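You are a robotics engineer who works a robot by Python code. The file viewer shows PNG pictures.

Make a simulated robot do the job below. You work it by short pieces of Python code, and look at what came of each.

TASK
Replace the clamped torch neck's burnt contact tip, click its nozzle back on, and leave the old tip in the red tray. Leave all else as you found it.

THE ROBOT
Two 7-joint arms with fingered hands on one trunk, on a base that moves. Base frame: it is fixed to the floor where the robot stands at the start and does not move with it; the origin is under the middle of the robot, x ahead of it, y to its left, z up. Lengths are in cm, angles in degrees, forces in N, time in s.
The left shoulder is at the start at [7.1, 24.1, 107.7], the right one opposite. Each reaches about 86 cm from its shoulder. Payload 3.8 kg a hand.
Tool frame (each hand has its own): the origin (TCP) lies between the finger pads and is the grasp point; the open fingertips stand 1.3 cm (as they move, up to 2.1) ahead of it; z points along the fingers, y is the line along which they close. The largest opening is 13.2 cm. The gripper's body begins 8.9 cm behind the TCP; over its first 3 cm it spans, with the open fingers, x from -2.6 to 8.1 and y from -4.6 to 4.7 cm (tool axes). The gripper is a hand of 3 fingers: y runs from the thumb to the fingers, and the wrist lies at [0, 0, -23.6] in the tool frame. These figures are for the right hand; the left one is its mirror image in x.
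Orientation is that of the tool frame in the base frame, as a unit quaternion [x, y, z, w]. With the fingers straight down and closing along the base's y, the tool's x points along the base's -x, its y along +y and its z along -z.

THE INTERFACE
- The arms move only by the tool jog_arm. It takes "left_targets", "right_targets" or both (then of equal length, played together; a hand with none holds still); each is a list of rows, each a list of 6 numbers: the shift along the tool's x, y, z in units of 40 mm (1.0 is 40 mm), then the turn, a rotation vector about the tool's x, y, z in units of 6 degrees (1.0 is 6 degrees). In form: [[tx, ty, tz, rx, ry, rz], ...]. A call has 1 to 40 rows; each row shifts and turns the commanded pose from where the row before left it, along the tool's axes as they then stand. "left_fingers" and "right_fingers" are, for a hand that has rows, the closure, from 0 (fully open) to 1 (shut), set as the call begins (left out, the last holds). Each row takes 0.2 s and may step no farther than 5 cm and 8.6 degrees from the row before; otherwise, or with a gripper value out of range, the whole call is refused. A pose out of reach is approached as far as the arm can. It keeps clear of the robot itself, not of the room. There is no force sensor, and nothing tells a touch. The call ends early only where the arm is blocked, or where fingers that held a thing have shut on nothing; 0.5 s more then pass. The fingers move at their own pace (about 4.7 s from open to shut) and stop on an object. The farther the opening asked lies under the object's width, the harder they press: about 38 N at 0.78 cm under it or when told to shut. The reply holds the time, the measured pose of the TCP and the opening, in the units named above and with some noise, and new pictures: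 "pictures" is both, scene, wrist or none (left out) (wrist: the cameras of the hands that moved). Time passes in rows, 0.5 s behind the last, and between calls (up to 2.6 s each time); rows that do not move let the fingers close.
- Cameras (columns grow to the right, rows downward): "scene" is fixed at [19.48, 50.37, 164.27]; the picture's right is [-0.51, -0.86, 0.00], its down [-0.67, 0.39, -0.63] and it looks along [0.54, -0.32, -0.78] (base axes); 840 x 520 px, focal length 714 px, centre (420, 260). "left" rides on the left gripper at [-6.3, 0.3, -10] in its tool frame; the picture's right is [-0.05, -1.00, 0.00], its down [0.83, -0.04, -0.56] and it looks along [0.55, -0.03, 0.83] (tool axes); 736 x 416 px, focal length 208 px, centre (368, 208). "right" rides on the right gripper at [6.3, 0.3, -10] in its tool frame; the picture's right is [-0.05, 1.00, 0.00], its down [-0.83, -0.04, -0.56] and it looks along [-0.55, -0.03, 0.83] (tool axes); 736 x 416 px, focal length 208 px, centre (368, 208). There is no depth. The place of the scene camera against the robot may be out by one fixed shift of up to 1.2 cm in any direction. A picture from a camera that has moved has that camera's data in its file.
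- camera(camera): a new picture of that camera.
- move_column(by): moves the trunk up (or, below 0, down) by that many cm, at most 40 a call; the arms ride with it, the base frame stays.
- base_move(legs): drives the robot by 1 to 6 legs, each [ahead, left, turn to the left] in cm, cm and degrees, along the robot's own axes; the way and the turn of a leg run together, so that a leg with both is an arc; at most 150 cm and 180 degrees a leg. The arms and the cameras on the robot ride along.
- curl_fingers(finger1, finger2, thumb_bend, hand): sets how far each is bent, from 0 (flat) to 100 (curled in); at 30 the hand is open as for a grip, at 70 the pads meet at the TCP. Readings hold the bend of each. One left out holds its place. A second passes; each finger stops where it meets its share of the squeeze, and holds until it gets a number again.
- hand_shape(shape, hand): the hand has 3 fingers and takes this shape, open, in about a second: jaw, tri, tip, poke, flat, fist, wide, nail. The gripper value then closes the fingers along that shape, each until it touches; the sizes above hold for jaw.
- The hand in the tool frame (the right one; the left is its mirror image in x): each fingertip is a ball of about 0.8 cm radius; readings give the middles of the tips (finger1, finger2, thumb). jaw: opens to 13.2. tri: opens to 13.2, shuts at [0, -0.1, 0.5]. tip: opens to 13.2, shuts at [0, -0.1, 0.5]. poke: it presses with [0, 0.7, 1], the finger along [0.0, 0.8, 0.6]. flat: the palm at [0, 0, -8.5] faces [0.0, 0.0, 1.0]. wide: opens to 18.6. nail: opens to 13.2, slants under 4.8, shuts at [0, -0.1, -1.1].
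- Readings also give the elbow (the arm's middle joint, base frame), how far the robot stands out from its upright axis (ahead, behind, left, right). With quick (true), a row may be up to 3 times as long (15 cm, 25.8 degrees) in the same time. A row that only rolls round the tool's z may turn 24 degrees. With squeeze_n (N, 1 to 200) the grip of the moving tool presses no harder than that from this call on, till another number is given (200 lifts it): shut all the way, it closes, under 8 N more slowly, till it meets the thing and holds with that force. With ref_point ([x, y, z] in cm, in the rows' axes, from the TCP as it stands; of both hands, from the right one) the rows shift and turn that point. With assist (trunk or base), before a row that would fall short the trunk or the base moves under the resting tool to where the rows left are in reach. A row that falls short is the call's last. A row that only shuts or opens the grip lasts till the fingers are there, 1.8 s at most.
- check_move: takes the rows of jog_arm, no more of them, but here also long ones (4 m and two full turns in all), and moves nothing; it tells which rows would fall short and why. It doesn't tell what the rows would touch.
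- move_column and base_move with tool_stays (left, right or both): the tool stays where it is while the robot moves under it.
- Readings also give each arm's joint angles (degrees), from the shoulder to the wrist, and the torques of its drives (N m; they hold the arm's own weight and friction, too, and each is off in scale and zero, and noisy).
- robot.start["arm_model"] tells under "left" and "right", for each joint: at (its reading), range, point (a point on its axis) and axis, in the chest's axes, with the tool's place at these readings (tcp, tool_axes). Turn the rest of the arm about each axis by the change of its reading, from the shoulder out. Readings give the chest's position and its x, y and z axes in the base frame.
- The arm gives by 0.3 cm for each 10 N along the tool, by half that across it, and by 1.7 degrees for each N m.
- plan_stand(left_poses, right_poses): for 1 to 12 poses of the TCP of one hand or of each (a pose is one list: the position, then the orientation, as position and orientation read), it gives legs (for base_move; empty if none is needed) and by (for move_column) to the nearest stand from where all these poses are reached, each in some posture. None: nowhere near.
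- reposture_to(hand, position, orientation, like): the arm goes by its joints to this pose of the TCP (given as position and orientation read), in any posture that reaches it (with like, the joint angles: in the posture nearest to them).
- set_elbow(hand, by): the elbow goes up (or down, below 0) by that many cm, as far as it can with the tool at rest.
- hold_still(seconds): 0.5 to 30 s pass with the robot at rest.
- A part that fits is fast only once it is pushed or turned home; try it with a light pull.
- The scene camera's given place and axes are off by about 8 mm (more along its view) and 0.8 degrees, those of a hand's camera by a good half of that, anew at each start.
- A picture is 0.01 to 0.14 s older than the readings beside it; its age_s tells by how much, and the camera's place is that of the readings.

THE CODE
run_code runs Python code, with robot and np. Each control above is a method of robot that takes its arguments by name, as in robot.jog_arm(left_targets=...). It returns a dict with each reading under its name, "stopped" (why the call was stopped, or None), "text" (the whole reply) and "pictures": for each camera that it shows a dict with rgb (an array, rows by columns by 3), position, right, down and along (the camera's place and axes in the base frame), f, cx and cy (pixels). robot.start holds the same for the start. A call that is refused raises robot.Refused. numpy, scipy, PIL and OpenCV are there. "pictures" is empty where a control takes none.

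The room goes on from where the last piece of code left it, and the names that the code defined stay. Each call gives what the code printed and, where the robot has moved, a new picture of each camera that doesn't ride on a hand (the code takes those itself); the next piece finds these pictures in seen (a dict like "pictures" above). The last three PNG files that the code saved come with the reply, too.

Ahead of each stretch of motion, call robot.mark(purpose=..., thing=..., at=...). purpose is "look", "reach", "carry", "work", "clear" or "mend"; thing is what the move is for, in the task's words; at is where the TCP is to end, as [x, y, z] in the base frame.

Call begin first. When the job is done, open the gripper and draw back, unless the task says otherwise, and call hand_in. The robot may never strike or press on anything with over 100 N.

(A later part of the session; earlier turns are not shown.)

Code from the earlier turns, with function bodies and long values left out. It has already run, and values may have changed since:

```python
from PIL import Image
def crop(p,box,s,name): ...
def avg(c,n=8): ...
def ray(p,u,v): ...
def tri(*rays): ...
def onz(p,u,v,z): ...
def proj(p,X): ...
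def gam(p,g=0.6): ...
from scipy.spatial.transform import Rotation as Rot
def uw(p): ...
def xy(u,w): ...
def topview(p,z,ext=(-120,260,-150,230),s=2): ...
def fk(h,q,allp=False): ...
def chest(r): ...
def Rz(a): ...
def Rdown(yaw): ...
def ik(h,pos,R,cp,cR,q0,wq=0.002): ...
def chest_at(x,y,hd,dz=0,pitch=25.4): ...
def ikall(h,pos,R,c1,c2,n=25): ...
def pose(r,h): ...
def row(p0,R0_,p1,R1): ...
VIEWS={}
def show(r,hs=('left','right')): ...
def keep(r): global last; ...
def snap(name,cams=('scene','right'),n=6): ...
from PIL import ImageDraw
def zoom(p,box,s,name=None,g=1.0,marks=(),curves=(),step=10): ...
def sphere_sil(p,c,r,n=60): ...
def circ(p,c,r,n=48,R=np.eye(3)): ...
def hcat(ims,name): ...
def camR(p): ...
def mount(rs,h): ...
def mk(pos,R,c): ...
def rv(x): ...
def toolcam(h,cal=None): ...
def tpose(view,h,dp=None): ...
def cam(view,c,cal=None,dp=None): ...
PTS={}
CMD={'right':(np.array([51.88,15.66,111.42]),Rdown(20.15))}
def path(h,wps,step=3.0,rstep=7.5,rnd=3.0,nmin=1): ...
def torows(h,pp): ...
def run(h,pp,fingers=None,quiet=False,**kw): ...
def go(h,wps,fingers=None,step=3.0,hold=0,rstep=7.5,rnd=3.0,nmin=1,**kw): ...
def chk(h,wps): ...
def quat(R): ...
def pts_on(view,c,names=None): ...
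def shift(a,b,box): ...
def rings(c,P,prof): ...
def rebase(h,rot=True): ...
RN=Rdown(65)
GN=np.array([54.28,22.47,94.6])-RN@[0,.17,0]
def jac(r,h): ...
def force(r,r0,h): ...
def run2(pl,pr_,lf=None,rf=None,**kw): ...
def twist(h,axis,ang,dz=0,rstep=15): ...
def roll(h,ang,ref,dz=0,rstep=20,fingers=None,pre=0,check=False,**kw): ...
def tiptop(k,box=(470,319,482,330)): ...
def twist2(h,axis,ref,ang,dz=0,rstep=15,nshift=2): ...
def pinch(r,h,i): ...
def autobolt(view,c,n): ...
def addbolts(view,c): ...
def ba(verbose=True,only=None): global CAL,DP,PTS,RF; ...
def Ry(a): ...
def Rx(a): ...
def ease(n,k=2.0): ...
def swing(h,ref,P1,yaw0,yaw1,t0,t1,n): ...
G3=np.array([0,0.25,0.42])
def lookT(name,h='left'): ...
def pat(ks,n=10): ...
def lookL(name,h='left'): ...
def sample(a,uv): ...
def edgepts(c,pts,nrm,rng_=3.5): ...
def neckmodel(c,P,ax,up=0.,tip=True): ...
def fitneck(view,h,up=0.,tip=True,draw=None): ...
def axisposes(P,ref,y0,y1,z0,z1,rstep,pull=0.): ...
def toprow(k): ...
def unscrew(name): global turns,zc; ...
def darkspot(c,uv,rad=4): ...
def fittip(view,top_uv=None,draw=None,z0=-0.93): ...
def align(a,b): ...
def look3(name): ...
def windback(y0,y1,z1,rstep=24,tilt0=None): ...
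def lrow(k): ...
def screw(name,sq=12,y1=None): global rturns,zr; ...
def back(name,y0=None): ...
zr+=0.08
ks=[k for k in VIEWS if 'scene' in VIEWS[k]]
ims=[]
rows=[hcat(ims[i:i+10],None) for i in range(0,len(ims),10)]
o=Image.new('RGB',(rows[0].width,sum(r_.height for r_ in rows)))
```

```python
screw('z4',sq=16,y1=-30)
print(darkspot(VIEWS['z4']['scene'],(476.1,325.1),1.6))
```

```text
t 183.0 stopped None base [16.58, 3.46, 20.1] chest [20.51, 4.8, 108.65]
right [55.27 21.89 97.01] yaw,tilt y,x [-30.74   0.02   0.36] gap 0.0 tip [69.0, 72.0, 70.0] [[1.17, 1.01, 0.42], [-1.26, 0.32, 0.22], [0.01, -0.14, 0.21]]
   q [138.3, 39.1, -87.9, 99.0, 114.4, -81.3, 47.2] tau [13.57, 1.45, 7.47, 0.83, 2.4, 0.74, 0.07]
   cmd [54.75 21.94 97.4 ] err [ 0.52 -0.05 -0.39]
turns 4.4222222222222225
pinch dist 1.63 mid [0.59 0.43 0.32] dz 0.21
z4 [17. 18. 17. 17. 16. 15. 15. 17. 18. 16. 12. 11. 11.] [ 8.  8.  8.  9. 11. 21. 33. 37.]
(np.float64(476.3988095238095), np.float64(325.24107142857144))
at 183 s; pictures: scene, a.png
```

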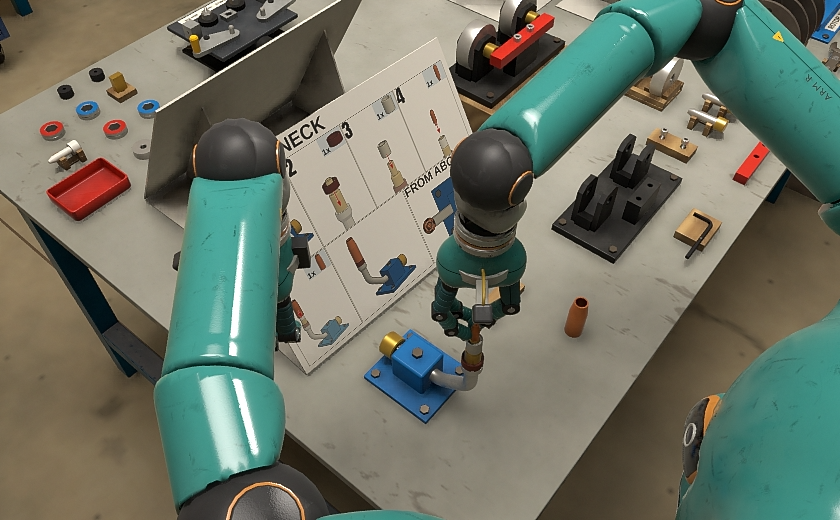

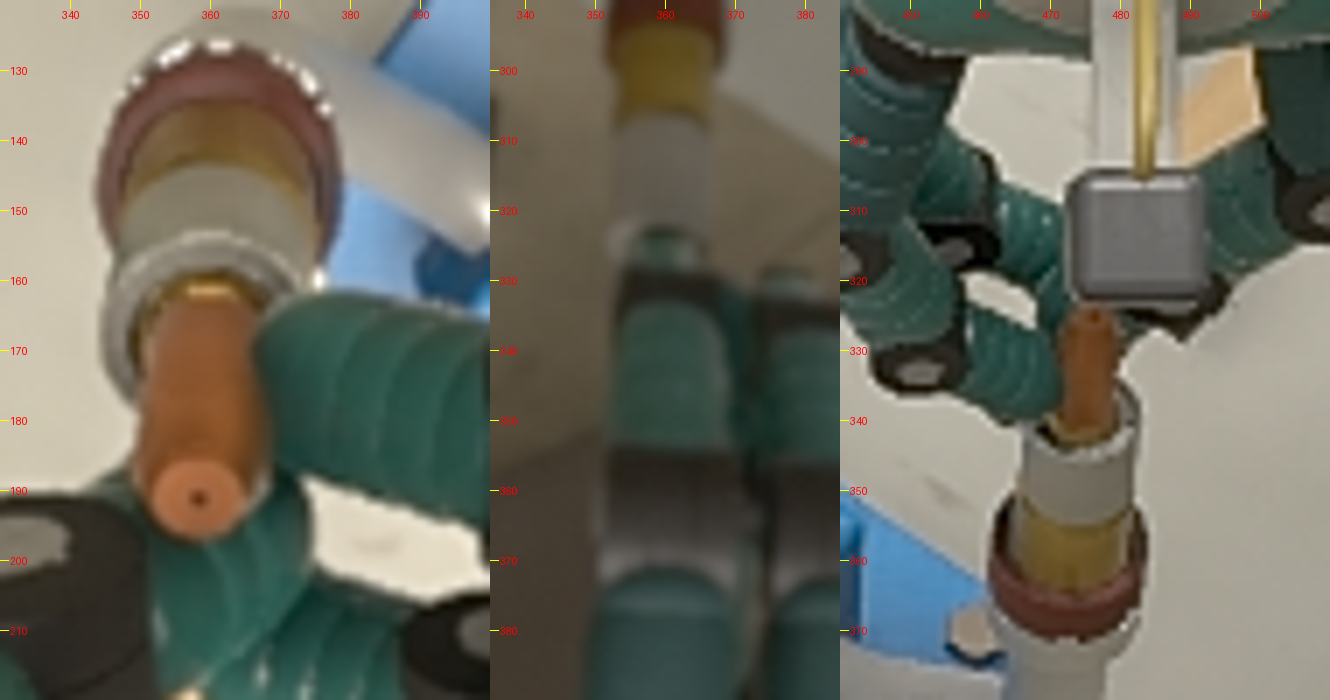

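```python
pat(['L','H','z4'])
for k in ['g1','h1','i1','j1','k1','l1']:
    r=VIEWS[k]['r']; p,R=pose(r,'left'); print(k,r['time'],p,'ref',p+R@G3,'z',R[:,2],'x',R[:,0],r['left_shape'],r['left_finger_gap'],r['left_fingertips'],r['left_joint torques'])
hcat([zoom(VIEWS[k]['left'],(310,140,430,260),3,g=.5,step=20) for k in ['g1','h1','i1','j1']],'a.png')
hcat([zoom(VIEWS[k]['scene'],(380,230,560,450),2,g=.7,step=50) for k in ['g1','h1','i1','j1']],'b.png')
print(force(last,VIEWS['z4a']['r'],'right'))
```

```text
322 161 159 158 150 145 141 153 140 147 110  63  67 | 161 160 160 153 145 139 148 134 143 110  64  68 |  16  15  18  16  90  42  21  25  26  25  24  24
323 161 159 158 155 172  93  24  19  76 120 115  77 | 163 160 161 156 171  95  39  40  82 118 116  77 |  15  15  15  26  44  78  80  76  66  69  63  57
324 162 162 166 177  94  15   9  10  10  70 135 131 | 164 163 166 178  96  43  50  50  44  77 133 130 |  12  14  10  31  52  71  70  56  68  58  35  17
325 164 166 172  94  15  12  19  18  12  10  76 130 | 166 168 174  95  31  54  56  57  50  47  73 129 |  12   6  14  42  74  76  68  53  73  67  56  32
326 166 172 173  30   0  19  21  21  22   5  26 158 | 166 173 176  30  15  57  62  60  63  34  27 154 |   9   5  32  47  64  77  79  76  75  62  72  34
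327 166 177 110  12   9  11  12  16  14   5  13 118 | 168 179 113  15  22  24  34  44  38  18  16 117 |  18  11  48  50  57  72  74  71  64  56  71  68
328 168 184  99  10  10  11  11   9  11   6  14 121 | 169 186 100  14  24  23  25  23  24  18  16 122 |  28  18  42  57  64  76  72  70  66  57  55  40
329 168 188  76   3  10  10  11   9   9   4  24 161 | 170 190  78  12  24  24  24  22  20  16  24 160 |  24  18  44  61  68  78  74  72  68  62  55  49
330 169 192  83   6  10  10  10   9   7   2  22 154 | 169 193  83  16  21  22  22  20  17  11  21 154 |  20  28  38  60  71  80  75  72  69  61  49  42
331 170 201  34   0  10  10   9   9   7   0  30 187 | 170 200  33  11  21  21  20  18  15  10  29 188 |  20  26  34  62  72  80  76  73  70  60  55 149
332 176 211  36   5   8   9  10   8   6   0  31 190 | 167 200  31  16  21  18  18  17  15   5  32 189 |  18  23  36  61  72  77  76  74  71  58  58 194
333 141 155  22   8  12  10   7   7   4   4  77 182 | 208 231  40  16  22  20  17  16  12   6  77 180 |  19  18  29  59  72  76  76  76  73  61 106 198
334 110 109  12   9  12  10  10   6   4   4  76 181 | 217 233  40  14  22  21  20  15  11  10 100 190 |  18  16  23  55  69  73  74  76  73  62  54  98
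335 128 146  23   8  11  10  10   6   4   0  68 183 | 228 230  42  14  20  19  18  12  10   7  98 240 |  16  16  20  52  67  73  75  76  74  65  70  36
336  75  70   6   8  10   9   9   7   4  18 122 170 | 121 138  22  15  18  20  16  12  10  24 154 226 |  18  17  22  56  67  72  74  78  75  67 101  58
337  34  61   7   9   9   9   7   7   6   0  46 145 |  72 130  24  17  16  16  16  14  12   7  84 210 |  17  18  28  62  66  70  72  76  74  70  68  83
338  70  70   8   9   8   8   8   7   7   7  66 112 | 104 119  21  16  16  15  15  13  13  11  86 175 |  22  30  43  62  65  65  69  72  73  70  54  80
339  75 104  23   5   8   7   6   7   5  12  60  91 | 114 180  44   9  14  13  13  14  11  18  82 166 |  65  74  43  62  64  63  65  70  72  69  52  80
340  70  96  84  22   4   5   3   7  12  65  51  90 |  93 126 123  33   6  12  12  14  18  84  58 163 |  35  91  68  61  61  60  62  65  69  66  41  75
341 107  62 100  93  31  33  33  61  58  80  35 121 | 153  97 116 122  54  84  82  89  64  70  99 238 |   4  60  73  64  62  74  75  76  62  53  49 117
342 157  89  36  51  64  71  69  63  46  27 103 124 | 255 150  60  77 107 124 119 103  54  72 234 253 |  18  16  57  71  76  73  66  64  44  45 129 141
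g1 67.0 [54.64 22.6  97.77] ref [54.3  22.4  97.49] z [-0.25 -0.69 -0.68] x [-0.23 -0.64  0.74] tip 2.65 [[-1.14, 2.03, 0.51], [1.22, 2.11, 0.49], [0.04, -2.21, 0.4]] [14.18, 3.89, 6.48, -0.46, 0.52, -0.09, -0.01]
h1 68.3 [54.69 22.62 97.58] ref [54.35 22.41 97.3 ] z [-0.25 -0.69 -0.68] x [-0.23 -0.64  0.73] tip 0.3 [[-1.19, 1.11, 0.5], [1.21, 1.05, 0.49], [0.04, -0.84, 0.4]] [14.33, 3.3, 6.26, -0.54, 0.41, -0.41, 0.01]
i1 69.0 [54.68 22.58 97.56] ref [54.34 22.38 97.27] z [-0.26 -0.68 -0.68] x [-0.23 -0.65  0.73] tip 0.38 [[-1.19, 1.11, 0.5], [1.19, 0.81, 0.45], [-0.02, -0.85, 0.35]] [13.94, 3.75, 6.48, -0.58, 0.57, -0.15, -0.15]
j1 70.6 [54.41 22.94 97.66] ref [54.29 22.56 97.38] z [ 0.27 -0.68 -0.68] x [ 0.26 -0.63  0.73] tip 0.37 [[-1.2, 0.95, 0.38], [1.15, 0.63, 0.44], [-0.05, -0.74, 0.36]] [10.02, 3.04, 5.85, -1.01, 0.05, -0.21, -0.16]
k1 72.0 [54.34 22.81 97.55] ref [54.22 22.43 97.27] z [ 0.27 -0.68 -0.68] x [ 0.25 -0.63  0.73] tip 2.61 [[-1.22, 2.13, 0.49], [1.18, 2.17, 0.52], [0.02, -2.3, 0.36]] [10.33, 2.58, 5.96, -0.88, 0.2, -0.54, 0.05]
l1 76.0 [54.68 22.9  97.2 ] ref [54.81 22.69 96.78] z [-0. -0. -1.] x [ 0.85  0.53 -0.  ] tip 2.6 [[-1.22, 2.13, 0.49], [1.22, 2.1, 0.49], [0.02, -2.3, 0.36]] [13.92, 3.42, 5.93, -0.7, -0.01, 0.02, 0.07]
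[-10.13   0.37   0.66]
at 183 s; pictures: a.png, b.png
```

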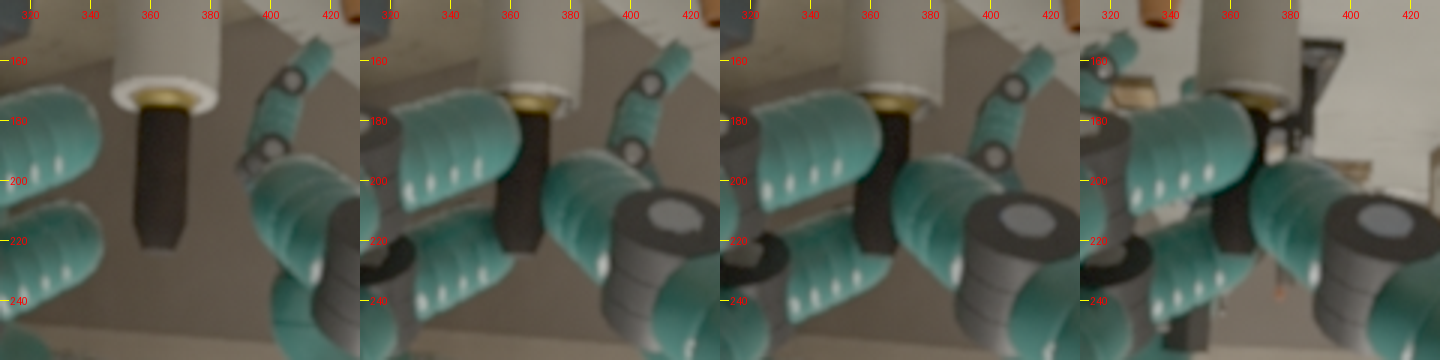

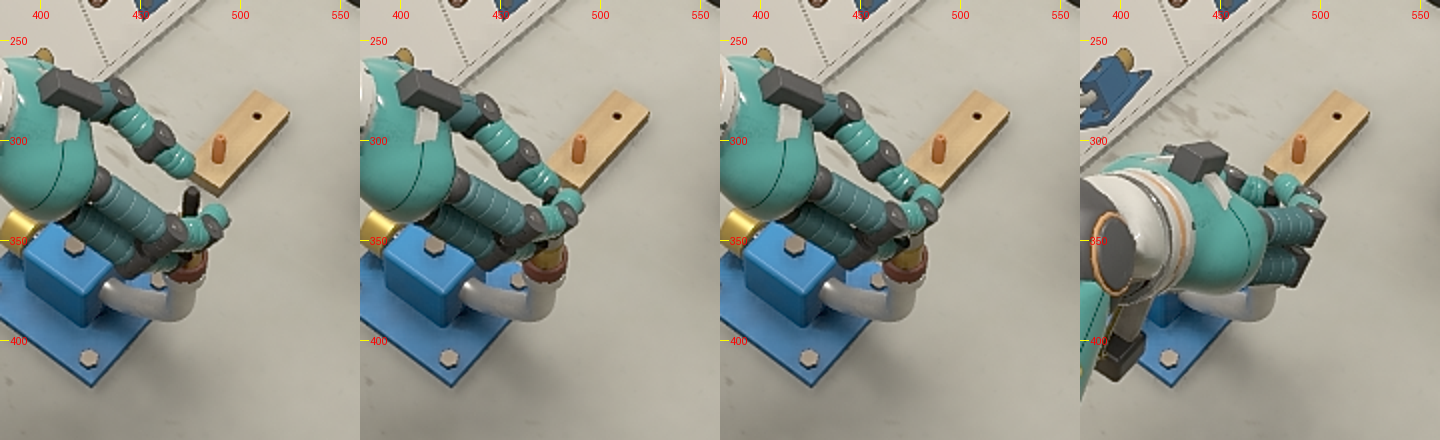

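```python
def swing2(h,ref,P1,yaw0,yaw1,t1,n,s0=0.25):
    P0=CMD[h][0]+CMD[h][1]@ref; out=[]
    for s in ease(n):
        k=np.clip((s-s0)/(1-s0),0,1); k=k*k*(3-2*k)*0.5+0.5*k
        R=Rdown(yaw0+s*(yaw1-yaw0))@Ry(k*t1); m=min(1,2*s); out.append((P0+m*(np.array(P1)-P0)-R@ref,R))
    return out
PG=np.array([54.29,22.38,97.35])
pp=[CMD['right']]+swing2('right',G3,PG,-30,105,-47,14)
pt=[(PG-Rdown(y)@Ry(-47)@G3,Rdown(y)@Ry(-47)) for y in np.linspace(100,35,14)]
print(robot.check_move(right_targets=torows('right',pp+pt))['text'])
print(np.abs(np.array(torows('right',pp))).max(0))
Image.fromarray(np.clip(VIEWS['A']['scene']['rgb'],0,255).astype(np.uint8)).resize((1680,1040),Image.BICUBIC).save('a.png')
for k in 'ABCDEFGHIJ': print(k,[c for c in VIEWS[k] if c!='r'],VIEWS[k]['r']['time'])
```

```text
every row is in reach
right fingertips at the last pose, as now bent (base frame): [[53.1, 22.5, 96.4], [54.8, 22.8, 98.2], [54.3, 22.0, 97.4]]
[0.02 0.01 0.01 1.2  1.   1.73]
A ['scene', 'right', 'left'] 1.8
B ['scene', 'left'] 6.4
C ['scene', 'right', 'left'] 8.7
D ['scene', 'right', 'left'] 10.4
E ['right', 'left'] 12.6
F ['right', 'left'] 14.7
G ['right', 'left', 'scene'] 16.6
H ['right', 'left', 'scene'] 19.4
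I ['right'] 20.5
J ['right'] 21.6
at 183 s; pictures: scene, a.png
```

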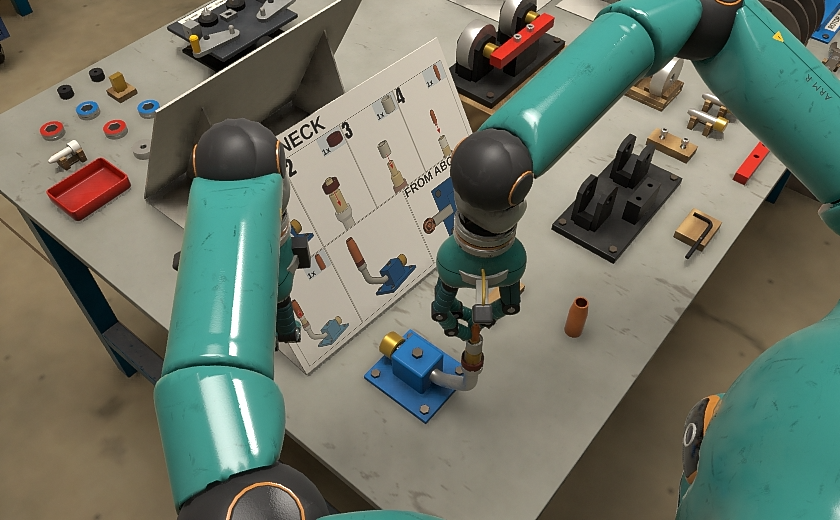

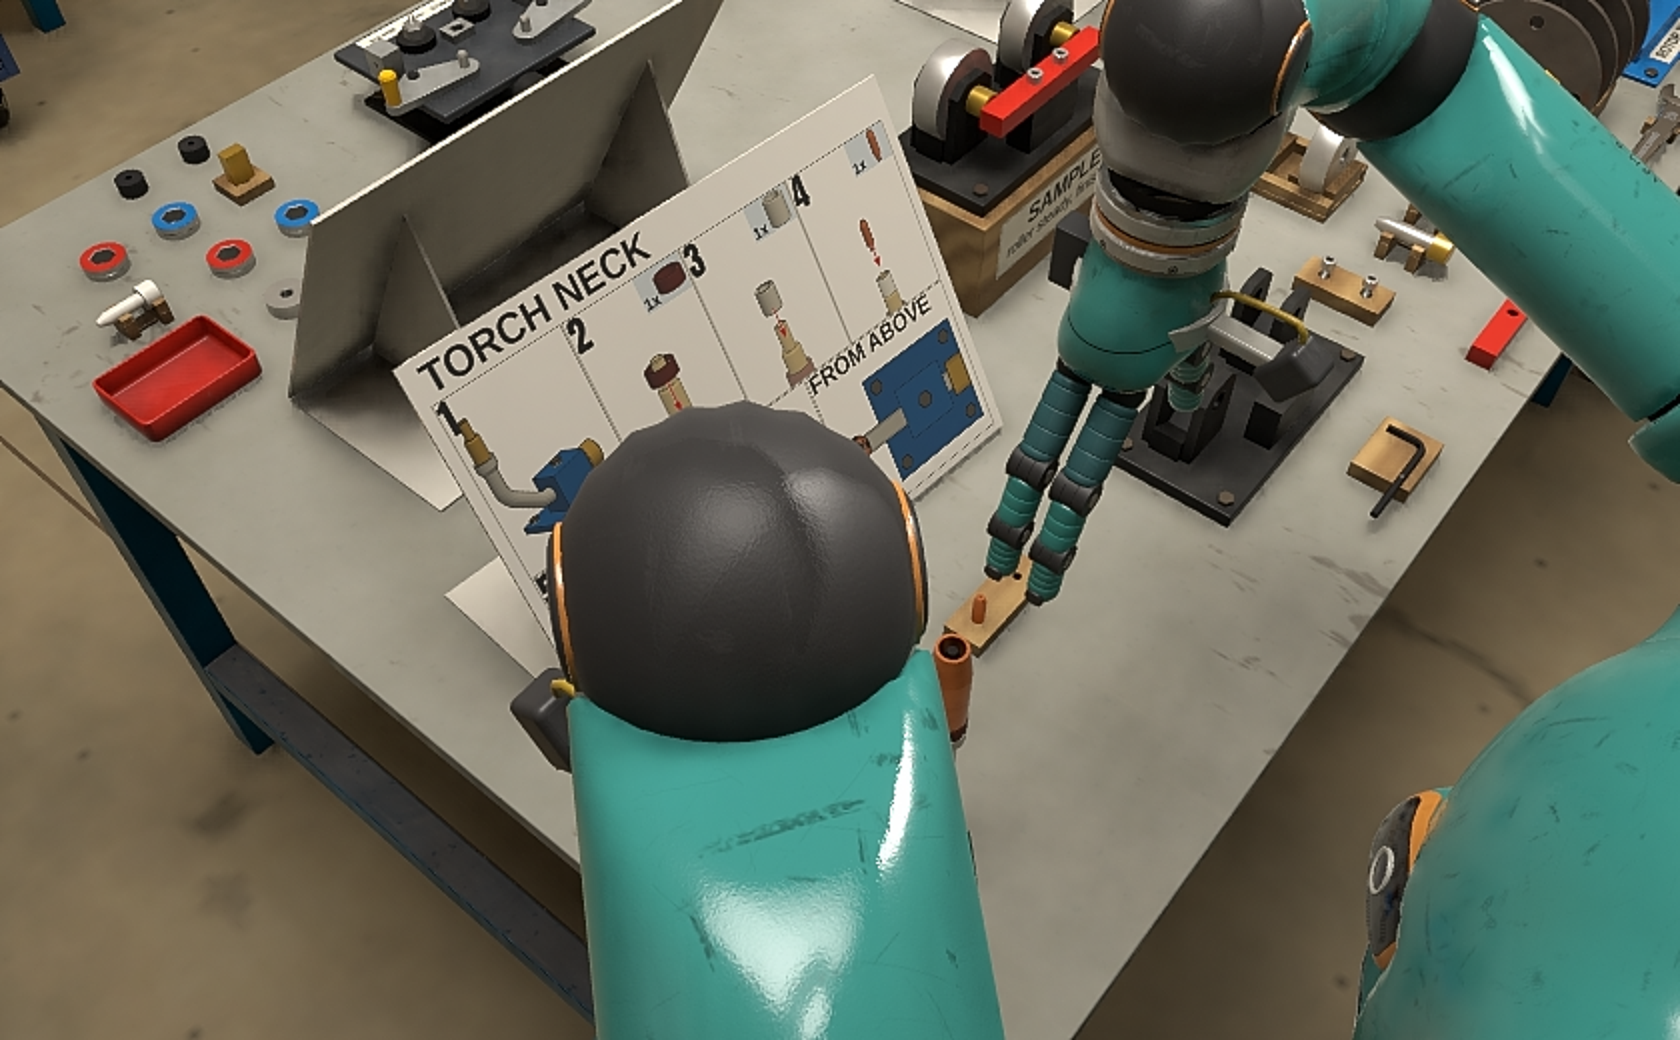

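```python
pp=[CMD['right']]+swing2('right',G3,PG,-30,105,-47,18)
robot.mark(purpose='reach',thing='new contact tip',at=[float(x) for x in pp[-1][0]])
r=run('right',pp,fingers=0.8,quick=True)
v=snap('t5',('scene','right','left'))
p,R=pose(r,'right'); print('ref',p+R@G3, 'fit',fitneck('t5','right'), 'L then',fitneck('h1','left'),fitneck('g1','left'),fitneck('k1','left'))
def look4(k):
    v=VIEWS[k]
    hcat([zoom(v['right'],(310,140,430,260),5,g=.8),zoom(v['left'],(335,290,385,390),6,g=.6),zoom(v['scene'],(440,280,510,380),6,g=.7)],'a.png')
look4('t5'); pat(['H','t5']); lrow('t5')
```

```text
t 187.9 stopped None base [16.58, 3.46, 20.1] chest [20.46, 4.87, 108.63]
right [54.64 22.15 97.44] yaw,tilt y,x [100.13  10.7   46.26] gap 2.63 tip [62.0, 62.0, 62.0] [[1.13, 2.09, 0.5], [-1.16, 2.11, 0.48], [-0.02, -2.17, 0.37]]
   q [113.6, 66.2, -75.1, 125.3, 99.6, -39.2, -90.5] tau [11.47, 2.77, 5.68, -0.57, 0.07, 0.57, 0.08]
   cmd [54.61 22.15 97.64] err [ 0.03  0.   -0.2 ]
ref [54.32 22.38 97.15] fit (array([-0.57,  0.32, -1.02]), array([-0.88,  0.33, -0.34])) L then (array([ 0.63,  0.23, -0.89]), array([ 0.78,  0.36, -0.24])) (array([ 0.53,  0.24, -0.88]), array([ 0.62,  0.32, -0.13])) (array([ 0.65,  0.23, -0.93]), array([ 0.79,  0.25, -0.27]))
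322 161 160 160 153 145 139 148 134 143 110  64  68 | 154 152 154 145 140 133 140 125 135 103  62  65
323 163 160 161 156 171  95  39  40  82 118 116  77 | 155 153 154 148 160 177 191 195 188 140 111  74
324 164 163 166 178  96  43  50  50  44  77 133 130 | 157 156 157 164 165 194 203 184 201 177 126 124
325 166 168 174  95  31  54  56  57  50  47  73 129 | 159 159 162 126 157 204 187 143 208 200 133 119
326 166 173 176  30  15  57  62  60  63  34  27 154 | 160 165 174 117 106 197 214 214 216 144 113 140
327 168 179 113  15  22  24  34  44  38  18  16 117 | 159 170 147 102 109 106 131 156 131  76  83 125
328 169 186 100  14  24  23  25  23  24  18  16 122 | 160 175 134  97 108 105  94  89  82  78  71 123
329 170 190  78  12  24  24  24  22  20  16  24 160 | 162 179 121  96 108 105  96  86  81  75  64 147
330 169 193  83  16  21  22  22  20  17  11  21 154 | 162 182 122  95 109 106  95  86  79  70  58 141
331 170 200  33  11  21  21  20  18  15  10  29 188 | 162 183  98  98 108 106  95  84  78  66  59 167
332 167 200  31  16  21  18  18  17  15   5  32 189 | 160 183  94  98 108 104  94  82  74  59  56 169
333 208 231  40  16  22  20  17  16  12   6  77 180 | 203 235  98  97 108 103  96  84  72  54  84 162
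334 217 233  40  14  22  21  20  15  11  10 100 190 | 188 194  97  99 106 102  96  81  64  41  97 139
335 228 230  42  14  20  19  18  12  10   7  98 240 | 184 216 102 101 109 106  96  76  48  60 112  83
336 121 138  22  15  18  20  16  12  10  24 154 226 | 156 163 102 103 108 106  95  66  66 100  76  70
337  72 130  24  17  16  16  16  14  12   7  84 210 | 140 185 107 103 109 105  92  58 109  78  66  68
338 104 119  21  16  16  15  15  13  13  11  86 175 | 132 165 109 101 105 100  84  63  85  68  62  66
339 114 180  44   9  14  13  13  14  11  18  82 166 | 134 142 108  99 101  96  76  86  72  62  60  65
340  93 126 123  33   6  12  12  14  18  84  58 163 | 150 122 129  97 100  96  77  78  65  59  56  61
341 153  97 116 122  54  84  82  89  64  70  99 238 | 180  90  99 102  93 110  96  67  58  55  54  54
342 255 150  60  77 107 124 119 103  54  72 234 253 | 164 155 124  90  75  66  62  62  50  51  51  50
t5 [65. 67. 69. 74. 80. 83. 77. 56. 38. 33. 32. 31. 30.] [ 8.  7. 11. 20. 29. 37. 45. 49.]
at 188 s; pictures: scene, a.png
```

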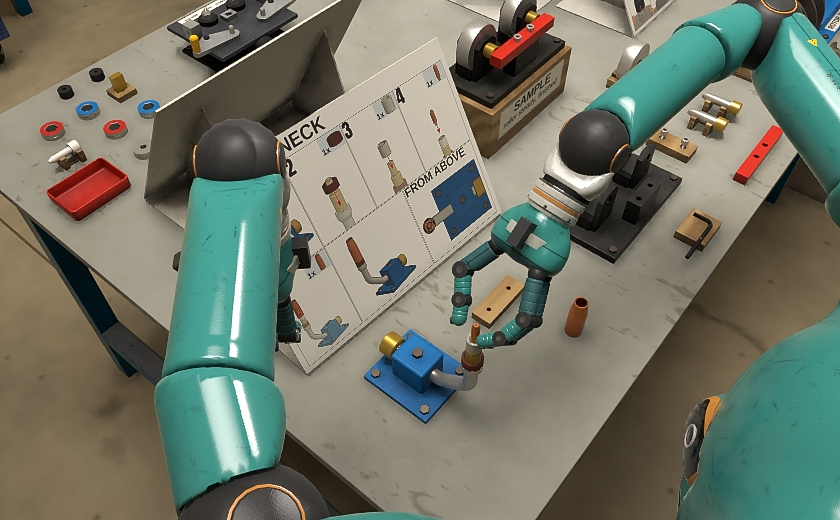

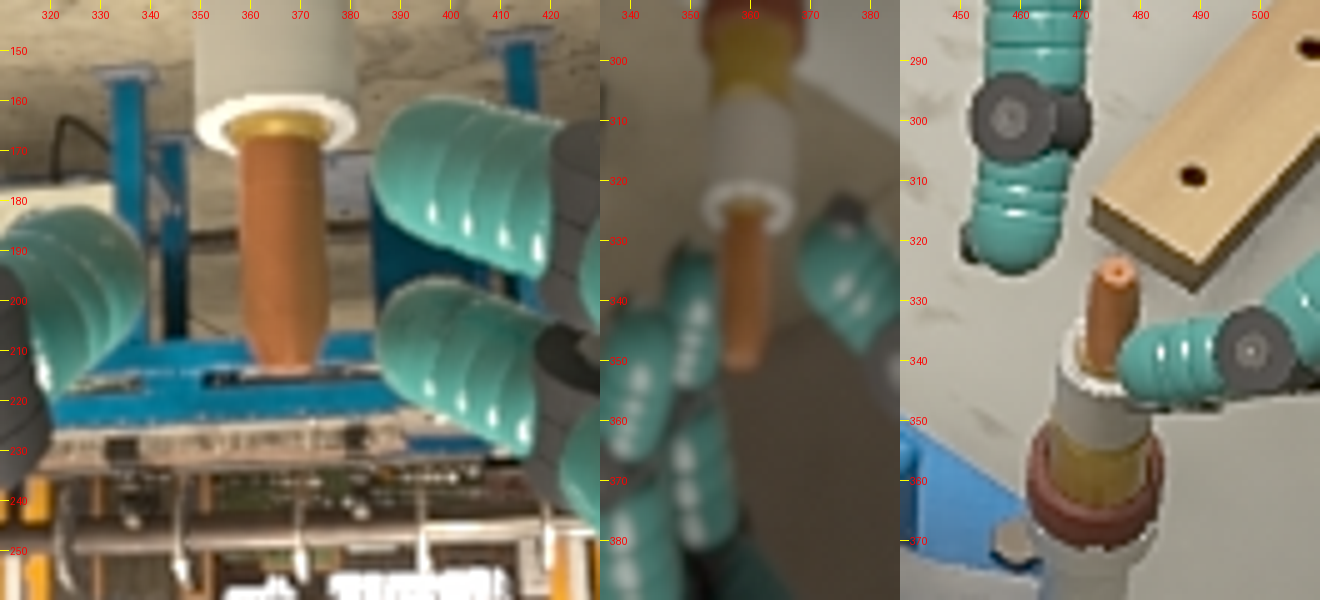

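```python
def tiltposes(y0,y1,n,P=PG): return [(P-Rdown(y0+s*(y1-y0))@Ry(-47)@G3,Rdown(y0+s*(y1-y0))@Ry(-47)) for s in ease(n)]
pt=tiltposes(105,80,6)
robot.mark(purpose='work',thing='new contact tip',at=[float(x) for x in pt[-1][0]])
r=run('right',[CMD['right']],fingers=1.0,squeeze_n=50); snap('t6',('scene','right','left')); r6=r
look4('t6')
```

```text
t 189.7 stopped None base [16.58, 3.47, 20.1] chest [20.47, 4.89, 108.63]
right [54.54 22.18 97.33] yaw,tilt y,x [99.98 11.13 45.94] gap 0.35 tip [67.0, 71.0, 70.0] [[1.2, 1.24, 0.55], [-1.15, 0.7, 0.42], [0.05, -0.76, 0.26]]
   q [113.7, 65.9, -75.0, 124.9, 100.1, -39.6, -90.6] tau [12.12, 3.23, 5.39, -0.45, 0.04, 0.27, -0.1]
   cmd [54.61 22.15 97.64] err [-0.07  0.03 -0.31]
at 190 s; pictures: scene, a.png
```

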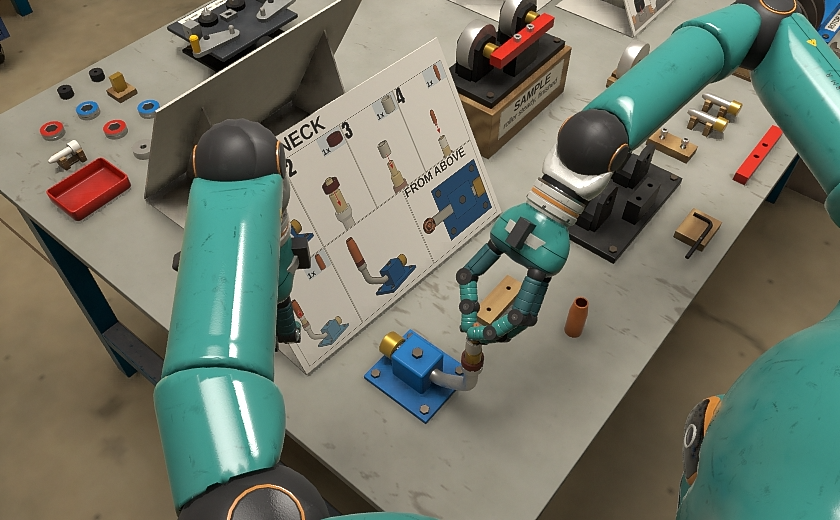

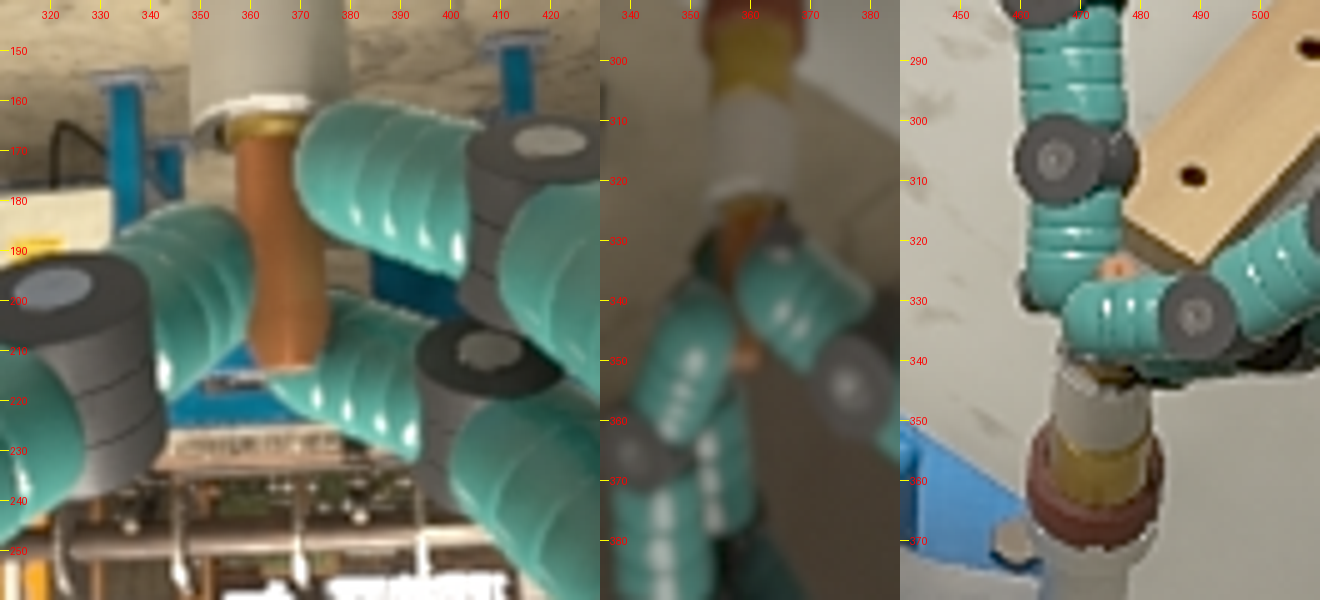

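```python
pt=tiltposes(105,70,8,P=PG+[-0.02,0.0,-0.05])
robot.mark(purpose='work',thing='new contact tip',at=[float(x) for x in pt[-1][0]])
r=run('right',pt,fingers=1.0,squeeze_n=60); snap('t7',('scene','right','left'))
p,R=pose(r,'right'); print('ref',p+R@G3,'rot err',np.degrees(Rot.from_matrix(R@CMD['right'][1].T).as_rotvec()))
look4('t7')
hcat([zoom(VIEWS[k]['right'],(345,150,390,225),10,g=1.) for k in ['t5','t6','t7']],'b.png')
```

```text
t 191.8 stopped None base [16.58, 3.46, 20.1] chest [20.45, 4.8, 108.48]
right [54.56 22.27 97.48] yaw,tilt y,x [ 75.52 -14.41  45.43] gap 0.19 tip [67.0, 73.0, 71.0] [[1.22, 1.32, 0.63], [-1.28, 0.18, 0.27], [0.0, -0.6, 0.28]]
   q [119.0, 58.3, -75.6, 139.6, 56.5, -61.9, -18.1] tau [10.52, 2.17, 4.47, 2.71, 0.46, 0.07, -0.11]
   cmd [54.4  22.01 97.59] err [ 0.16  0.26 -0.11]
ref [54.43 22.65 97.2 ] rot err [ 0.35  0.42 -0.31]
at 192 s; pictures: scene, a.png, b.png
```

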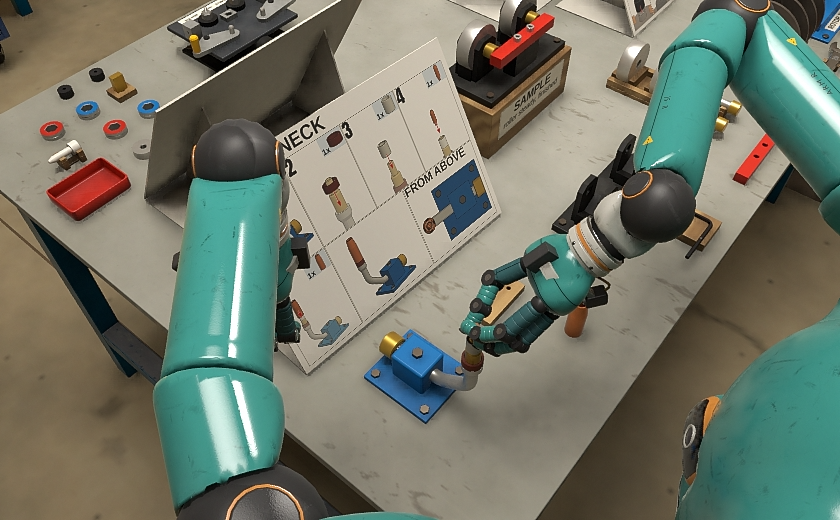

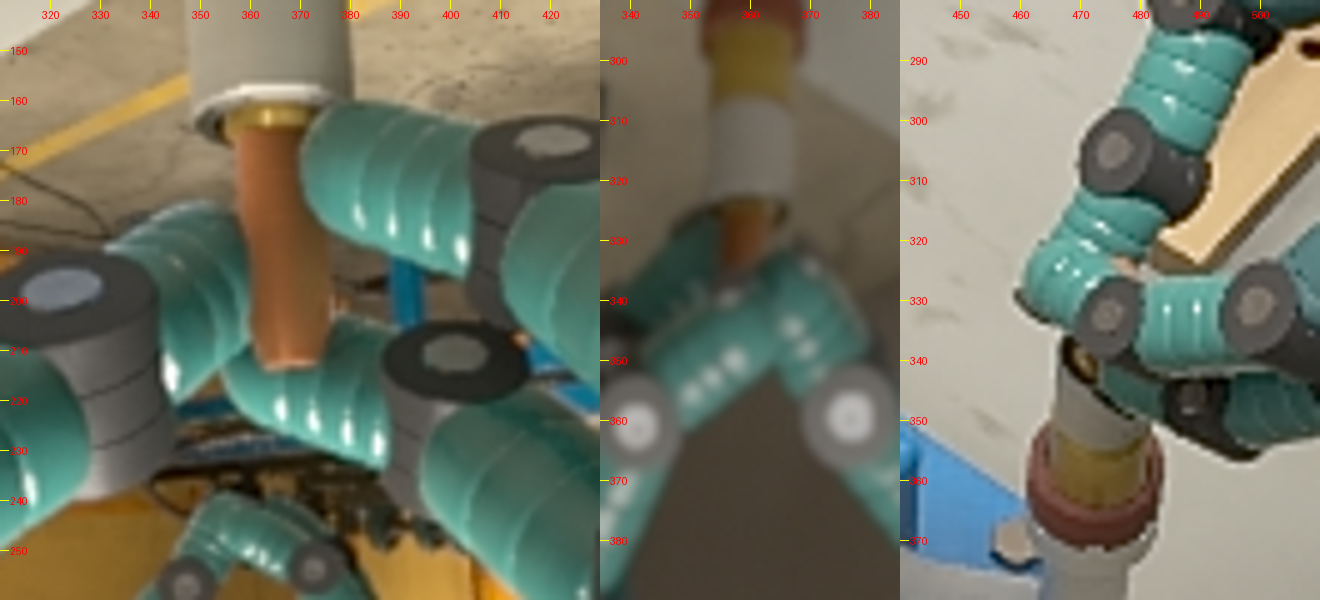

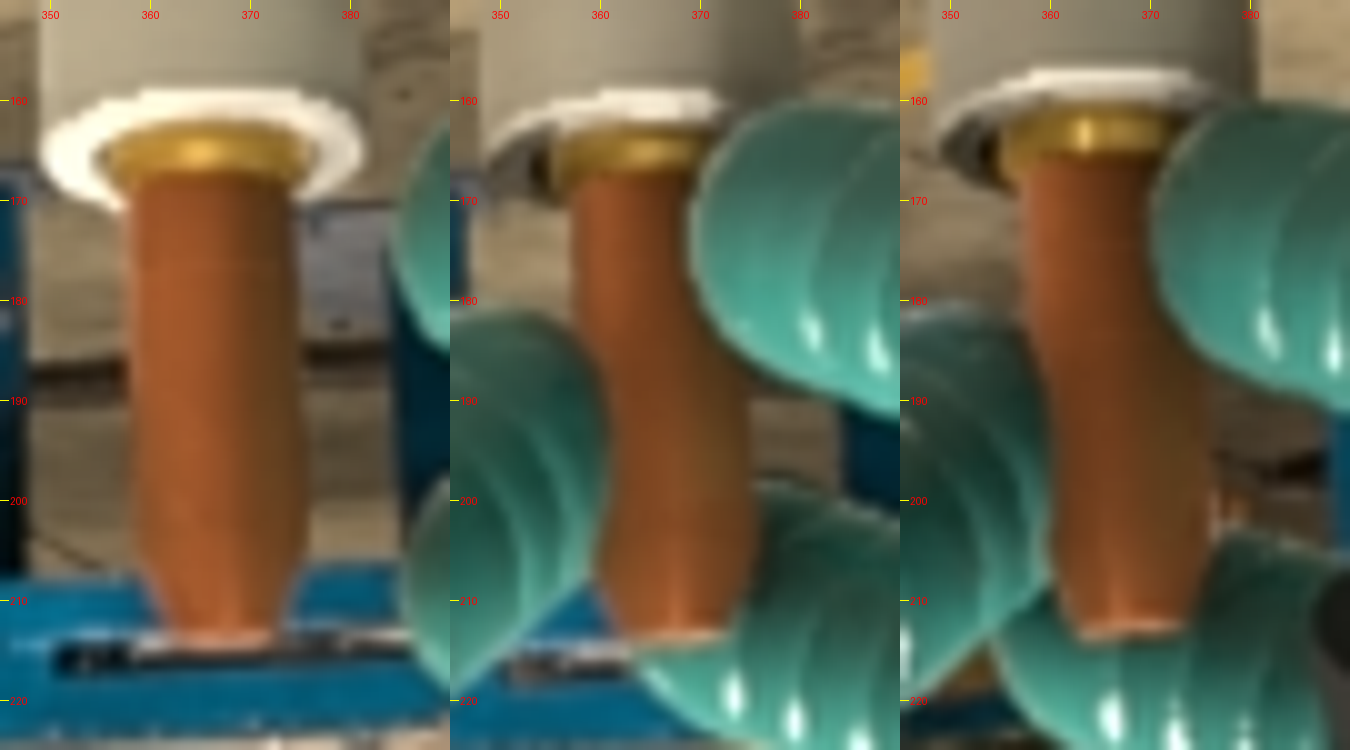

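```python
pt=tiltposes(70,45,6,P=PG+[-0.06,-0.08,-0.08])
print(robot.check_move(right_targets=torows('right',pt))['text'])
robot.mark(purpose='work',thing='new contact tip',at=[float(x) for x in pt[-1][0]])
r=run('right',pt); snap('t8',('scene','right','left'))
p,R=pose(r,'right'); print('ref',p+R@G3,'rot err',np.degrees(Rot.from_matrix(R@CMD['right'][1].T).as_rotvec()))
look4('t8')
hcat([zoom(VIEWS[k]['right'],(345,150,390,225),10,g=1.) for k in ['t6','t7','t8']],'b.png')
```

```text
every row is in reach
right fingertips at the last pose, as now bent (base frame): [[52.9, 22.6, 96.1], [54.6, 22.8, 98.1], [54.8, 21.6, 97.2]]
t 193.2 stopped None base [16.58, 3.47, 20.1] chest [20.48, 4.83, 108.48]
right [54.53 22.26 97.42] yaw,tilt y,x [ 55.21 -30.9   37.81] gap 0.14 tip [67.0, 73.0, 71.0] [[1.17, 1.3, 0.48], [-1.26, 0.08, 0.23], [0.0, -0.6, 0.28]]
   q [123.6, 43.4, -76.0, 139.0, 53.6, -89.5, 11.5] tau [11.33, 1.39, 3.78, 2.95, 1.22, -0.21, -0.11]
   cmd [54.19 21.91 97.56] err [ 0.34  0.35 -0.14]
ref [54.57 22.66 97.14] rot err [ 0.9   0.45 -0.19]
at 193 s; pictures: scene, a.png, b.png
```

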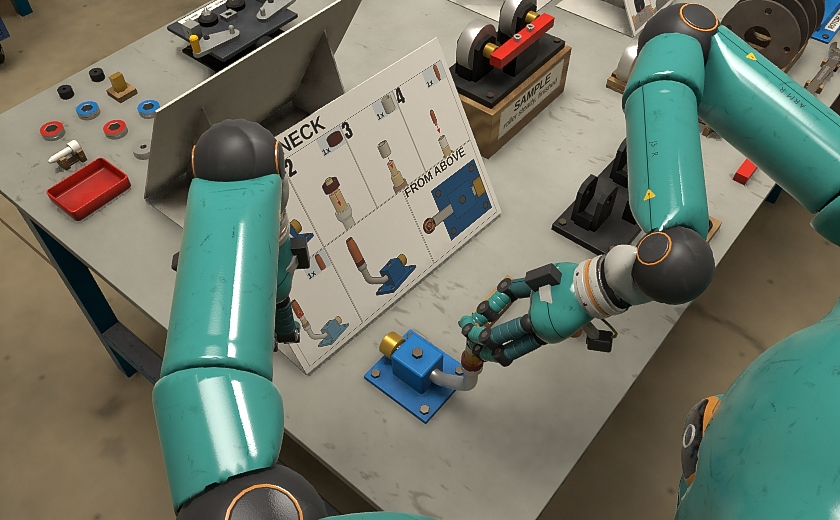

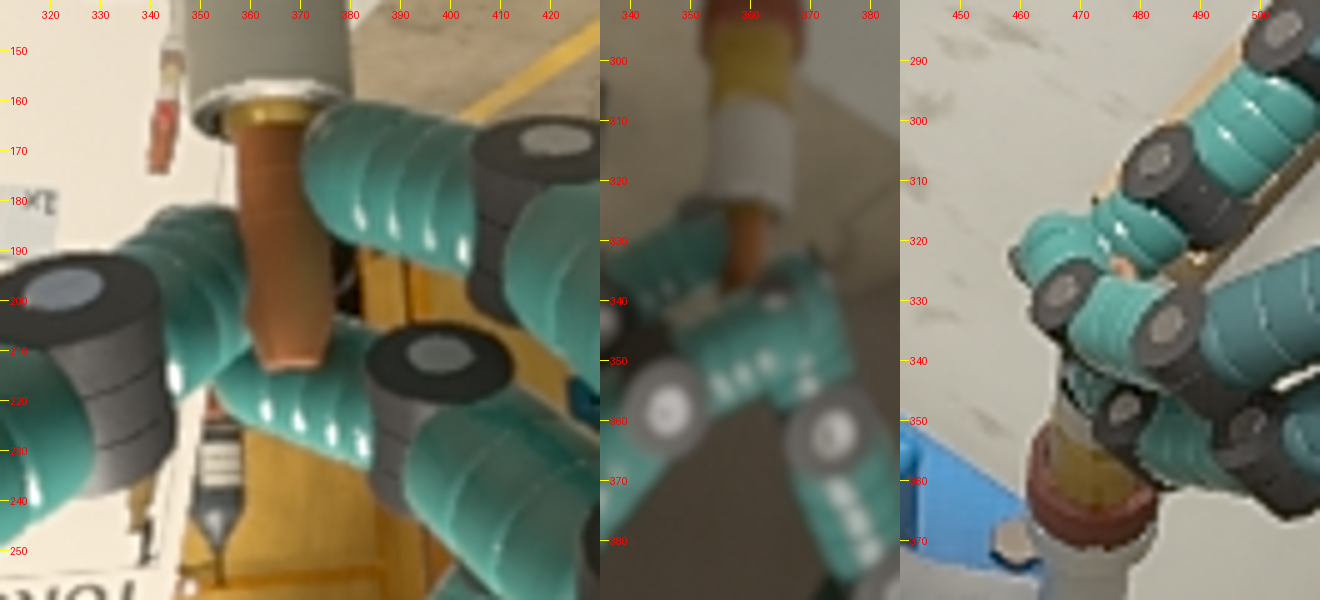

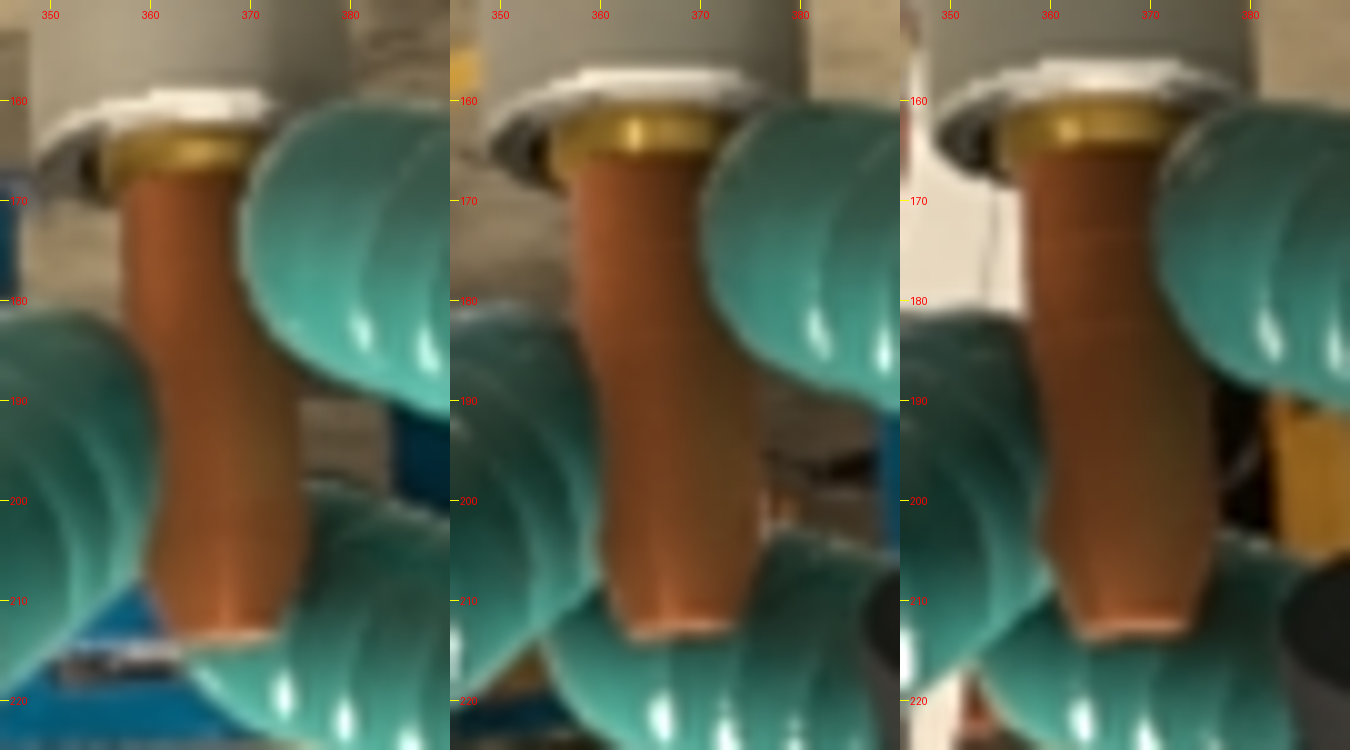

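```python
for k in 'FGHIJ':
    r=VIEWS[k]['r']; print(k,pose(r,'right')[0],r['right_finger_gap'],r['right_fingertips'],r['right_joint angles'])
print(PTS['ns'],GN)
NS=np.r_[PTS['ns'][:2],80.8]-RN@np.array([0,0.17,0]); print(NS)
robot.mark(purpose='clear',thing='new contact tip',at=[float(x) for x in CMD['right'][0]])
r=keep(robot.hand_shape(shape='jaw',hand='right')); show(r,['right'])
snap('t9',('scene','right','left')); look4('t9')
wps=[((53.2,19.5,101.0),Rdown(50)@Ry(-38)),((56.5,6,95),Rdown(62)@Ry(-8)),(NS+[0,0,7.0],RN)]
chk('right',wps)
pat(['H','t5','t9'])
```

```text
F [54.36 22.23 96.39] 1.78 [[1.22, 1.53, 0.46], [-1.22, 1.52, 0.58], [0.03, -1.6, 0.32]] [122.6, 34.7, -68.4, 99.1, 101.8, -96.4, -42.3]
G [ 54.3   22.4  102.84] 1.78 [[1.22, 1.53, 0.46], [-1.22, 1.52, 0.58], [0.03, -1.6, 0.32]] [128.4, 35.0, -64.8, 94.0, 107.3, -101.7, -44.1]
H [57.18  1.93 81.48] 1.78 [[1.22, 1.53, 0.46], [-1.22, 1.52, 0.58], [0.03, -1.6, 0.32]] [95.0, 67.3, -70.9, 132.3, 84.4, -85.4, -48.0]
I [57.36  2.03 80.77] 1.79 [[1.22, 1.53, 0.46], [-1.22, 1.52, 0.58], [0.03, -1.6, 0.32]] [94.2, 66.9, -71.4, 131.9, 83.2, -84.9, -48.2]
J [57.33  2.11 80.79] 4.07 [[1.2, 2.83, 0.45], [-1.22, 2.82, 0.56], [-0.02, -2.88, 0.42]] [94.1, 66.9, -71.5, 131.8, 83.1, -84.9, -48.3]
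[57.17  2.15 84.77] [54.43 22.4  94.6 ]
[57.32  2.08 80.8 ]
t 194.2 stopped None base [16.57, 3.46, 20.1] chest [20.39, 4.71, 108.51]
right [54.05 21.84 97.4 ] yaw,tilt y,x [ 55.58 -31.26  37.1 ] gap 11.96 jaw [35.0, 32.0, 34.0] [[1.2, 6.46, 0.88], [-1.14, 7.04, 0.71], [0.01, -6.76, 0.65]]
   q [124.2, 42.7, -76.2, 139.5, 54.4, -90.7, 11.9] tau [12.1, 2.76, 4.39, -0.98, -0.53, -0.19, 0.1]
every row is in reach
right fingertips at the last pose, as now bent (base frame): [[50.1, 4.1, 87.1], [51.0, 6.3, 87.1], [63.6, -1.0, 87.1]]
322 161 160 160 153 145 139 148 134 143 110  64  68 | 154 152 154 145 140 133 140 125 135 103  62  65 | 160 160 159 154 146 138 144 135 145 111  66  68
323 163 160 161 156 171  95  39  40  82 118 116  77 | 155 153 154 148 160 177 191 195 188 140 111  74 | 160 160 160 157 169 179 190 195 188 136 115  79
324 164 163 166 178  96  43  50  50  44  77 133 130 | 157 156 157 164 165 194 203 184 201 177 126 124 | 162 163 165 174 180 193 204 187 204 181 130 129
325 166 168 174  95  31  54  56  57  50  47  73 129 | 159 159 162 126 157 204 187 143 208 200 133 119 | 164 166 170 130 167 206 190 144 210 203 132 125
326 166 173 176  30  15  57  62  60  63  34  27 154 | 160 165 174 117 106 197 214 214 216 144 113 140 | 165 172 184 134 117 197 217 217 218 148 109 146
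327 168 179 113  15  22  24  34  44  38  18  16 117 | 159 170 147 102 109 106 131 156 131  76  83 125 | 165 178 157 111 117 114 137 162 139  90  89 132
328 169 186 100  14  24  23  25  23  24  18  16 122 | 160 175 134  97 108 105  94  89  82  78  71 123 | 168 182 144 103 115 113 107 103  99  92  76 133
329 170 190  78  12  24  24  24  22  20  16  24 160 | 162 179 121  96 108 105  96  86  81  75  64 147 | 168 187 126 100 115 114 107 102  97  94  74 158
330 169 193  83  16  21  22  22  20  17  11  21 154 | 162 182 122  95 109 106  95  86  79  70  58 141 | 169 188 125 103 114 113 105 101  97  91  69 152
331 170 200  33  11  21  21  20  18  15  10  29 188 | 162 183  98  98 108 106  95  84  78  66  59 167 | 170 192  98 104 114 113 104  97  95  88  70 179
332 167 200  31  16  21  18  18  17  15   5  32 189 | 160 183  94  98 108 104  94  82  74  59  56 169 | 165 189  92 103 113 112 102  97  94  85  71 181
333 208 231  40  16  22  20  17  16  12   6  77 180 | 203 235  98  97 108 103  96  84  72  54  84 162 | 200 255  99 102 112 110 104  98  93  79 102 174
334 217 233  40  14  22  21  20  15  11  10 100 190 | 188 194  97  99 106 102  96  81  64  41  97 139 | 250 255 103 103 111 109 103  95  89  73 124 184
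335 228 230  42  14  20  19  18  12  10   7  98 240 | 184 216 102 101 109 106  96  76  48  60 112  83 | 220 118  98 106 111 111 103  95  88  67 124 233
336 121 138  22  15  18  20  16  12  10  24 154 226 | 156 163 102 103 108 106  95  66  66 100  76  70 |  83 165 110 107 109 108 104  97  89  71 155 225
337  72 130  24  17  16  16  16  14  12   7  84 210 | 140 185 107 103 109 105  92  58 109  78  66  68 |  70 202 113 106 108 108 104  98  88  69 100 190
338 104 119  21  16  16  15  15  13  13  11  86 175 | 132 165 109 101 105 100  84  63  85  68  62  66 | 105 175 111 104 104 104 104  98  88  72  99 174
339 114 180  44   9  14  13  13  14  11  18  82 166 | 134 142 108  99 101  96  76  86  72  62  60  65 | 119 171 110 102 102 100 100  98  84  75  78 150
340  93 126 123  33   6  12  12  14  18  84  58 163 | 150 122 129  97 100  96  77  78  65  59  56  61 | 111 124 136 100  99 100 102 100  83  93  58 167
341 153  97 116 122  54  84  82  89  64  70  99 238 | 180  90  99 102  93 110  96  67  58  55  54  54 | 184 122 110 128 101 124 126 116  78  66  74 243
342 255 150  60  77 107 124 119 103  54  72 234 253 | 164 155 124  90  75  66  62  62  50  51  51  50 | 255 203  86  89 107 117 110  92  73  86 225 255
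at 194 s; pictures: scene, a.png
```

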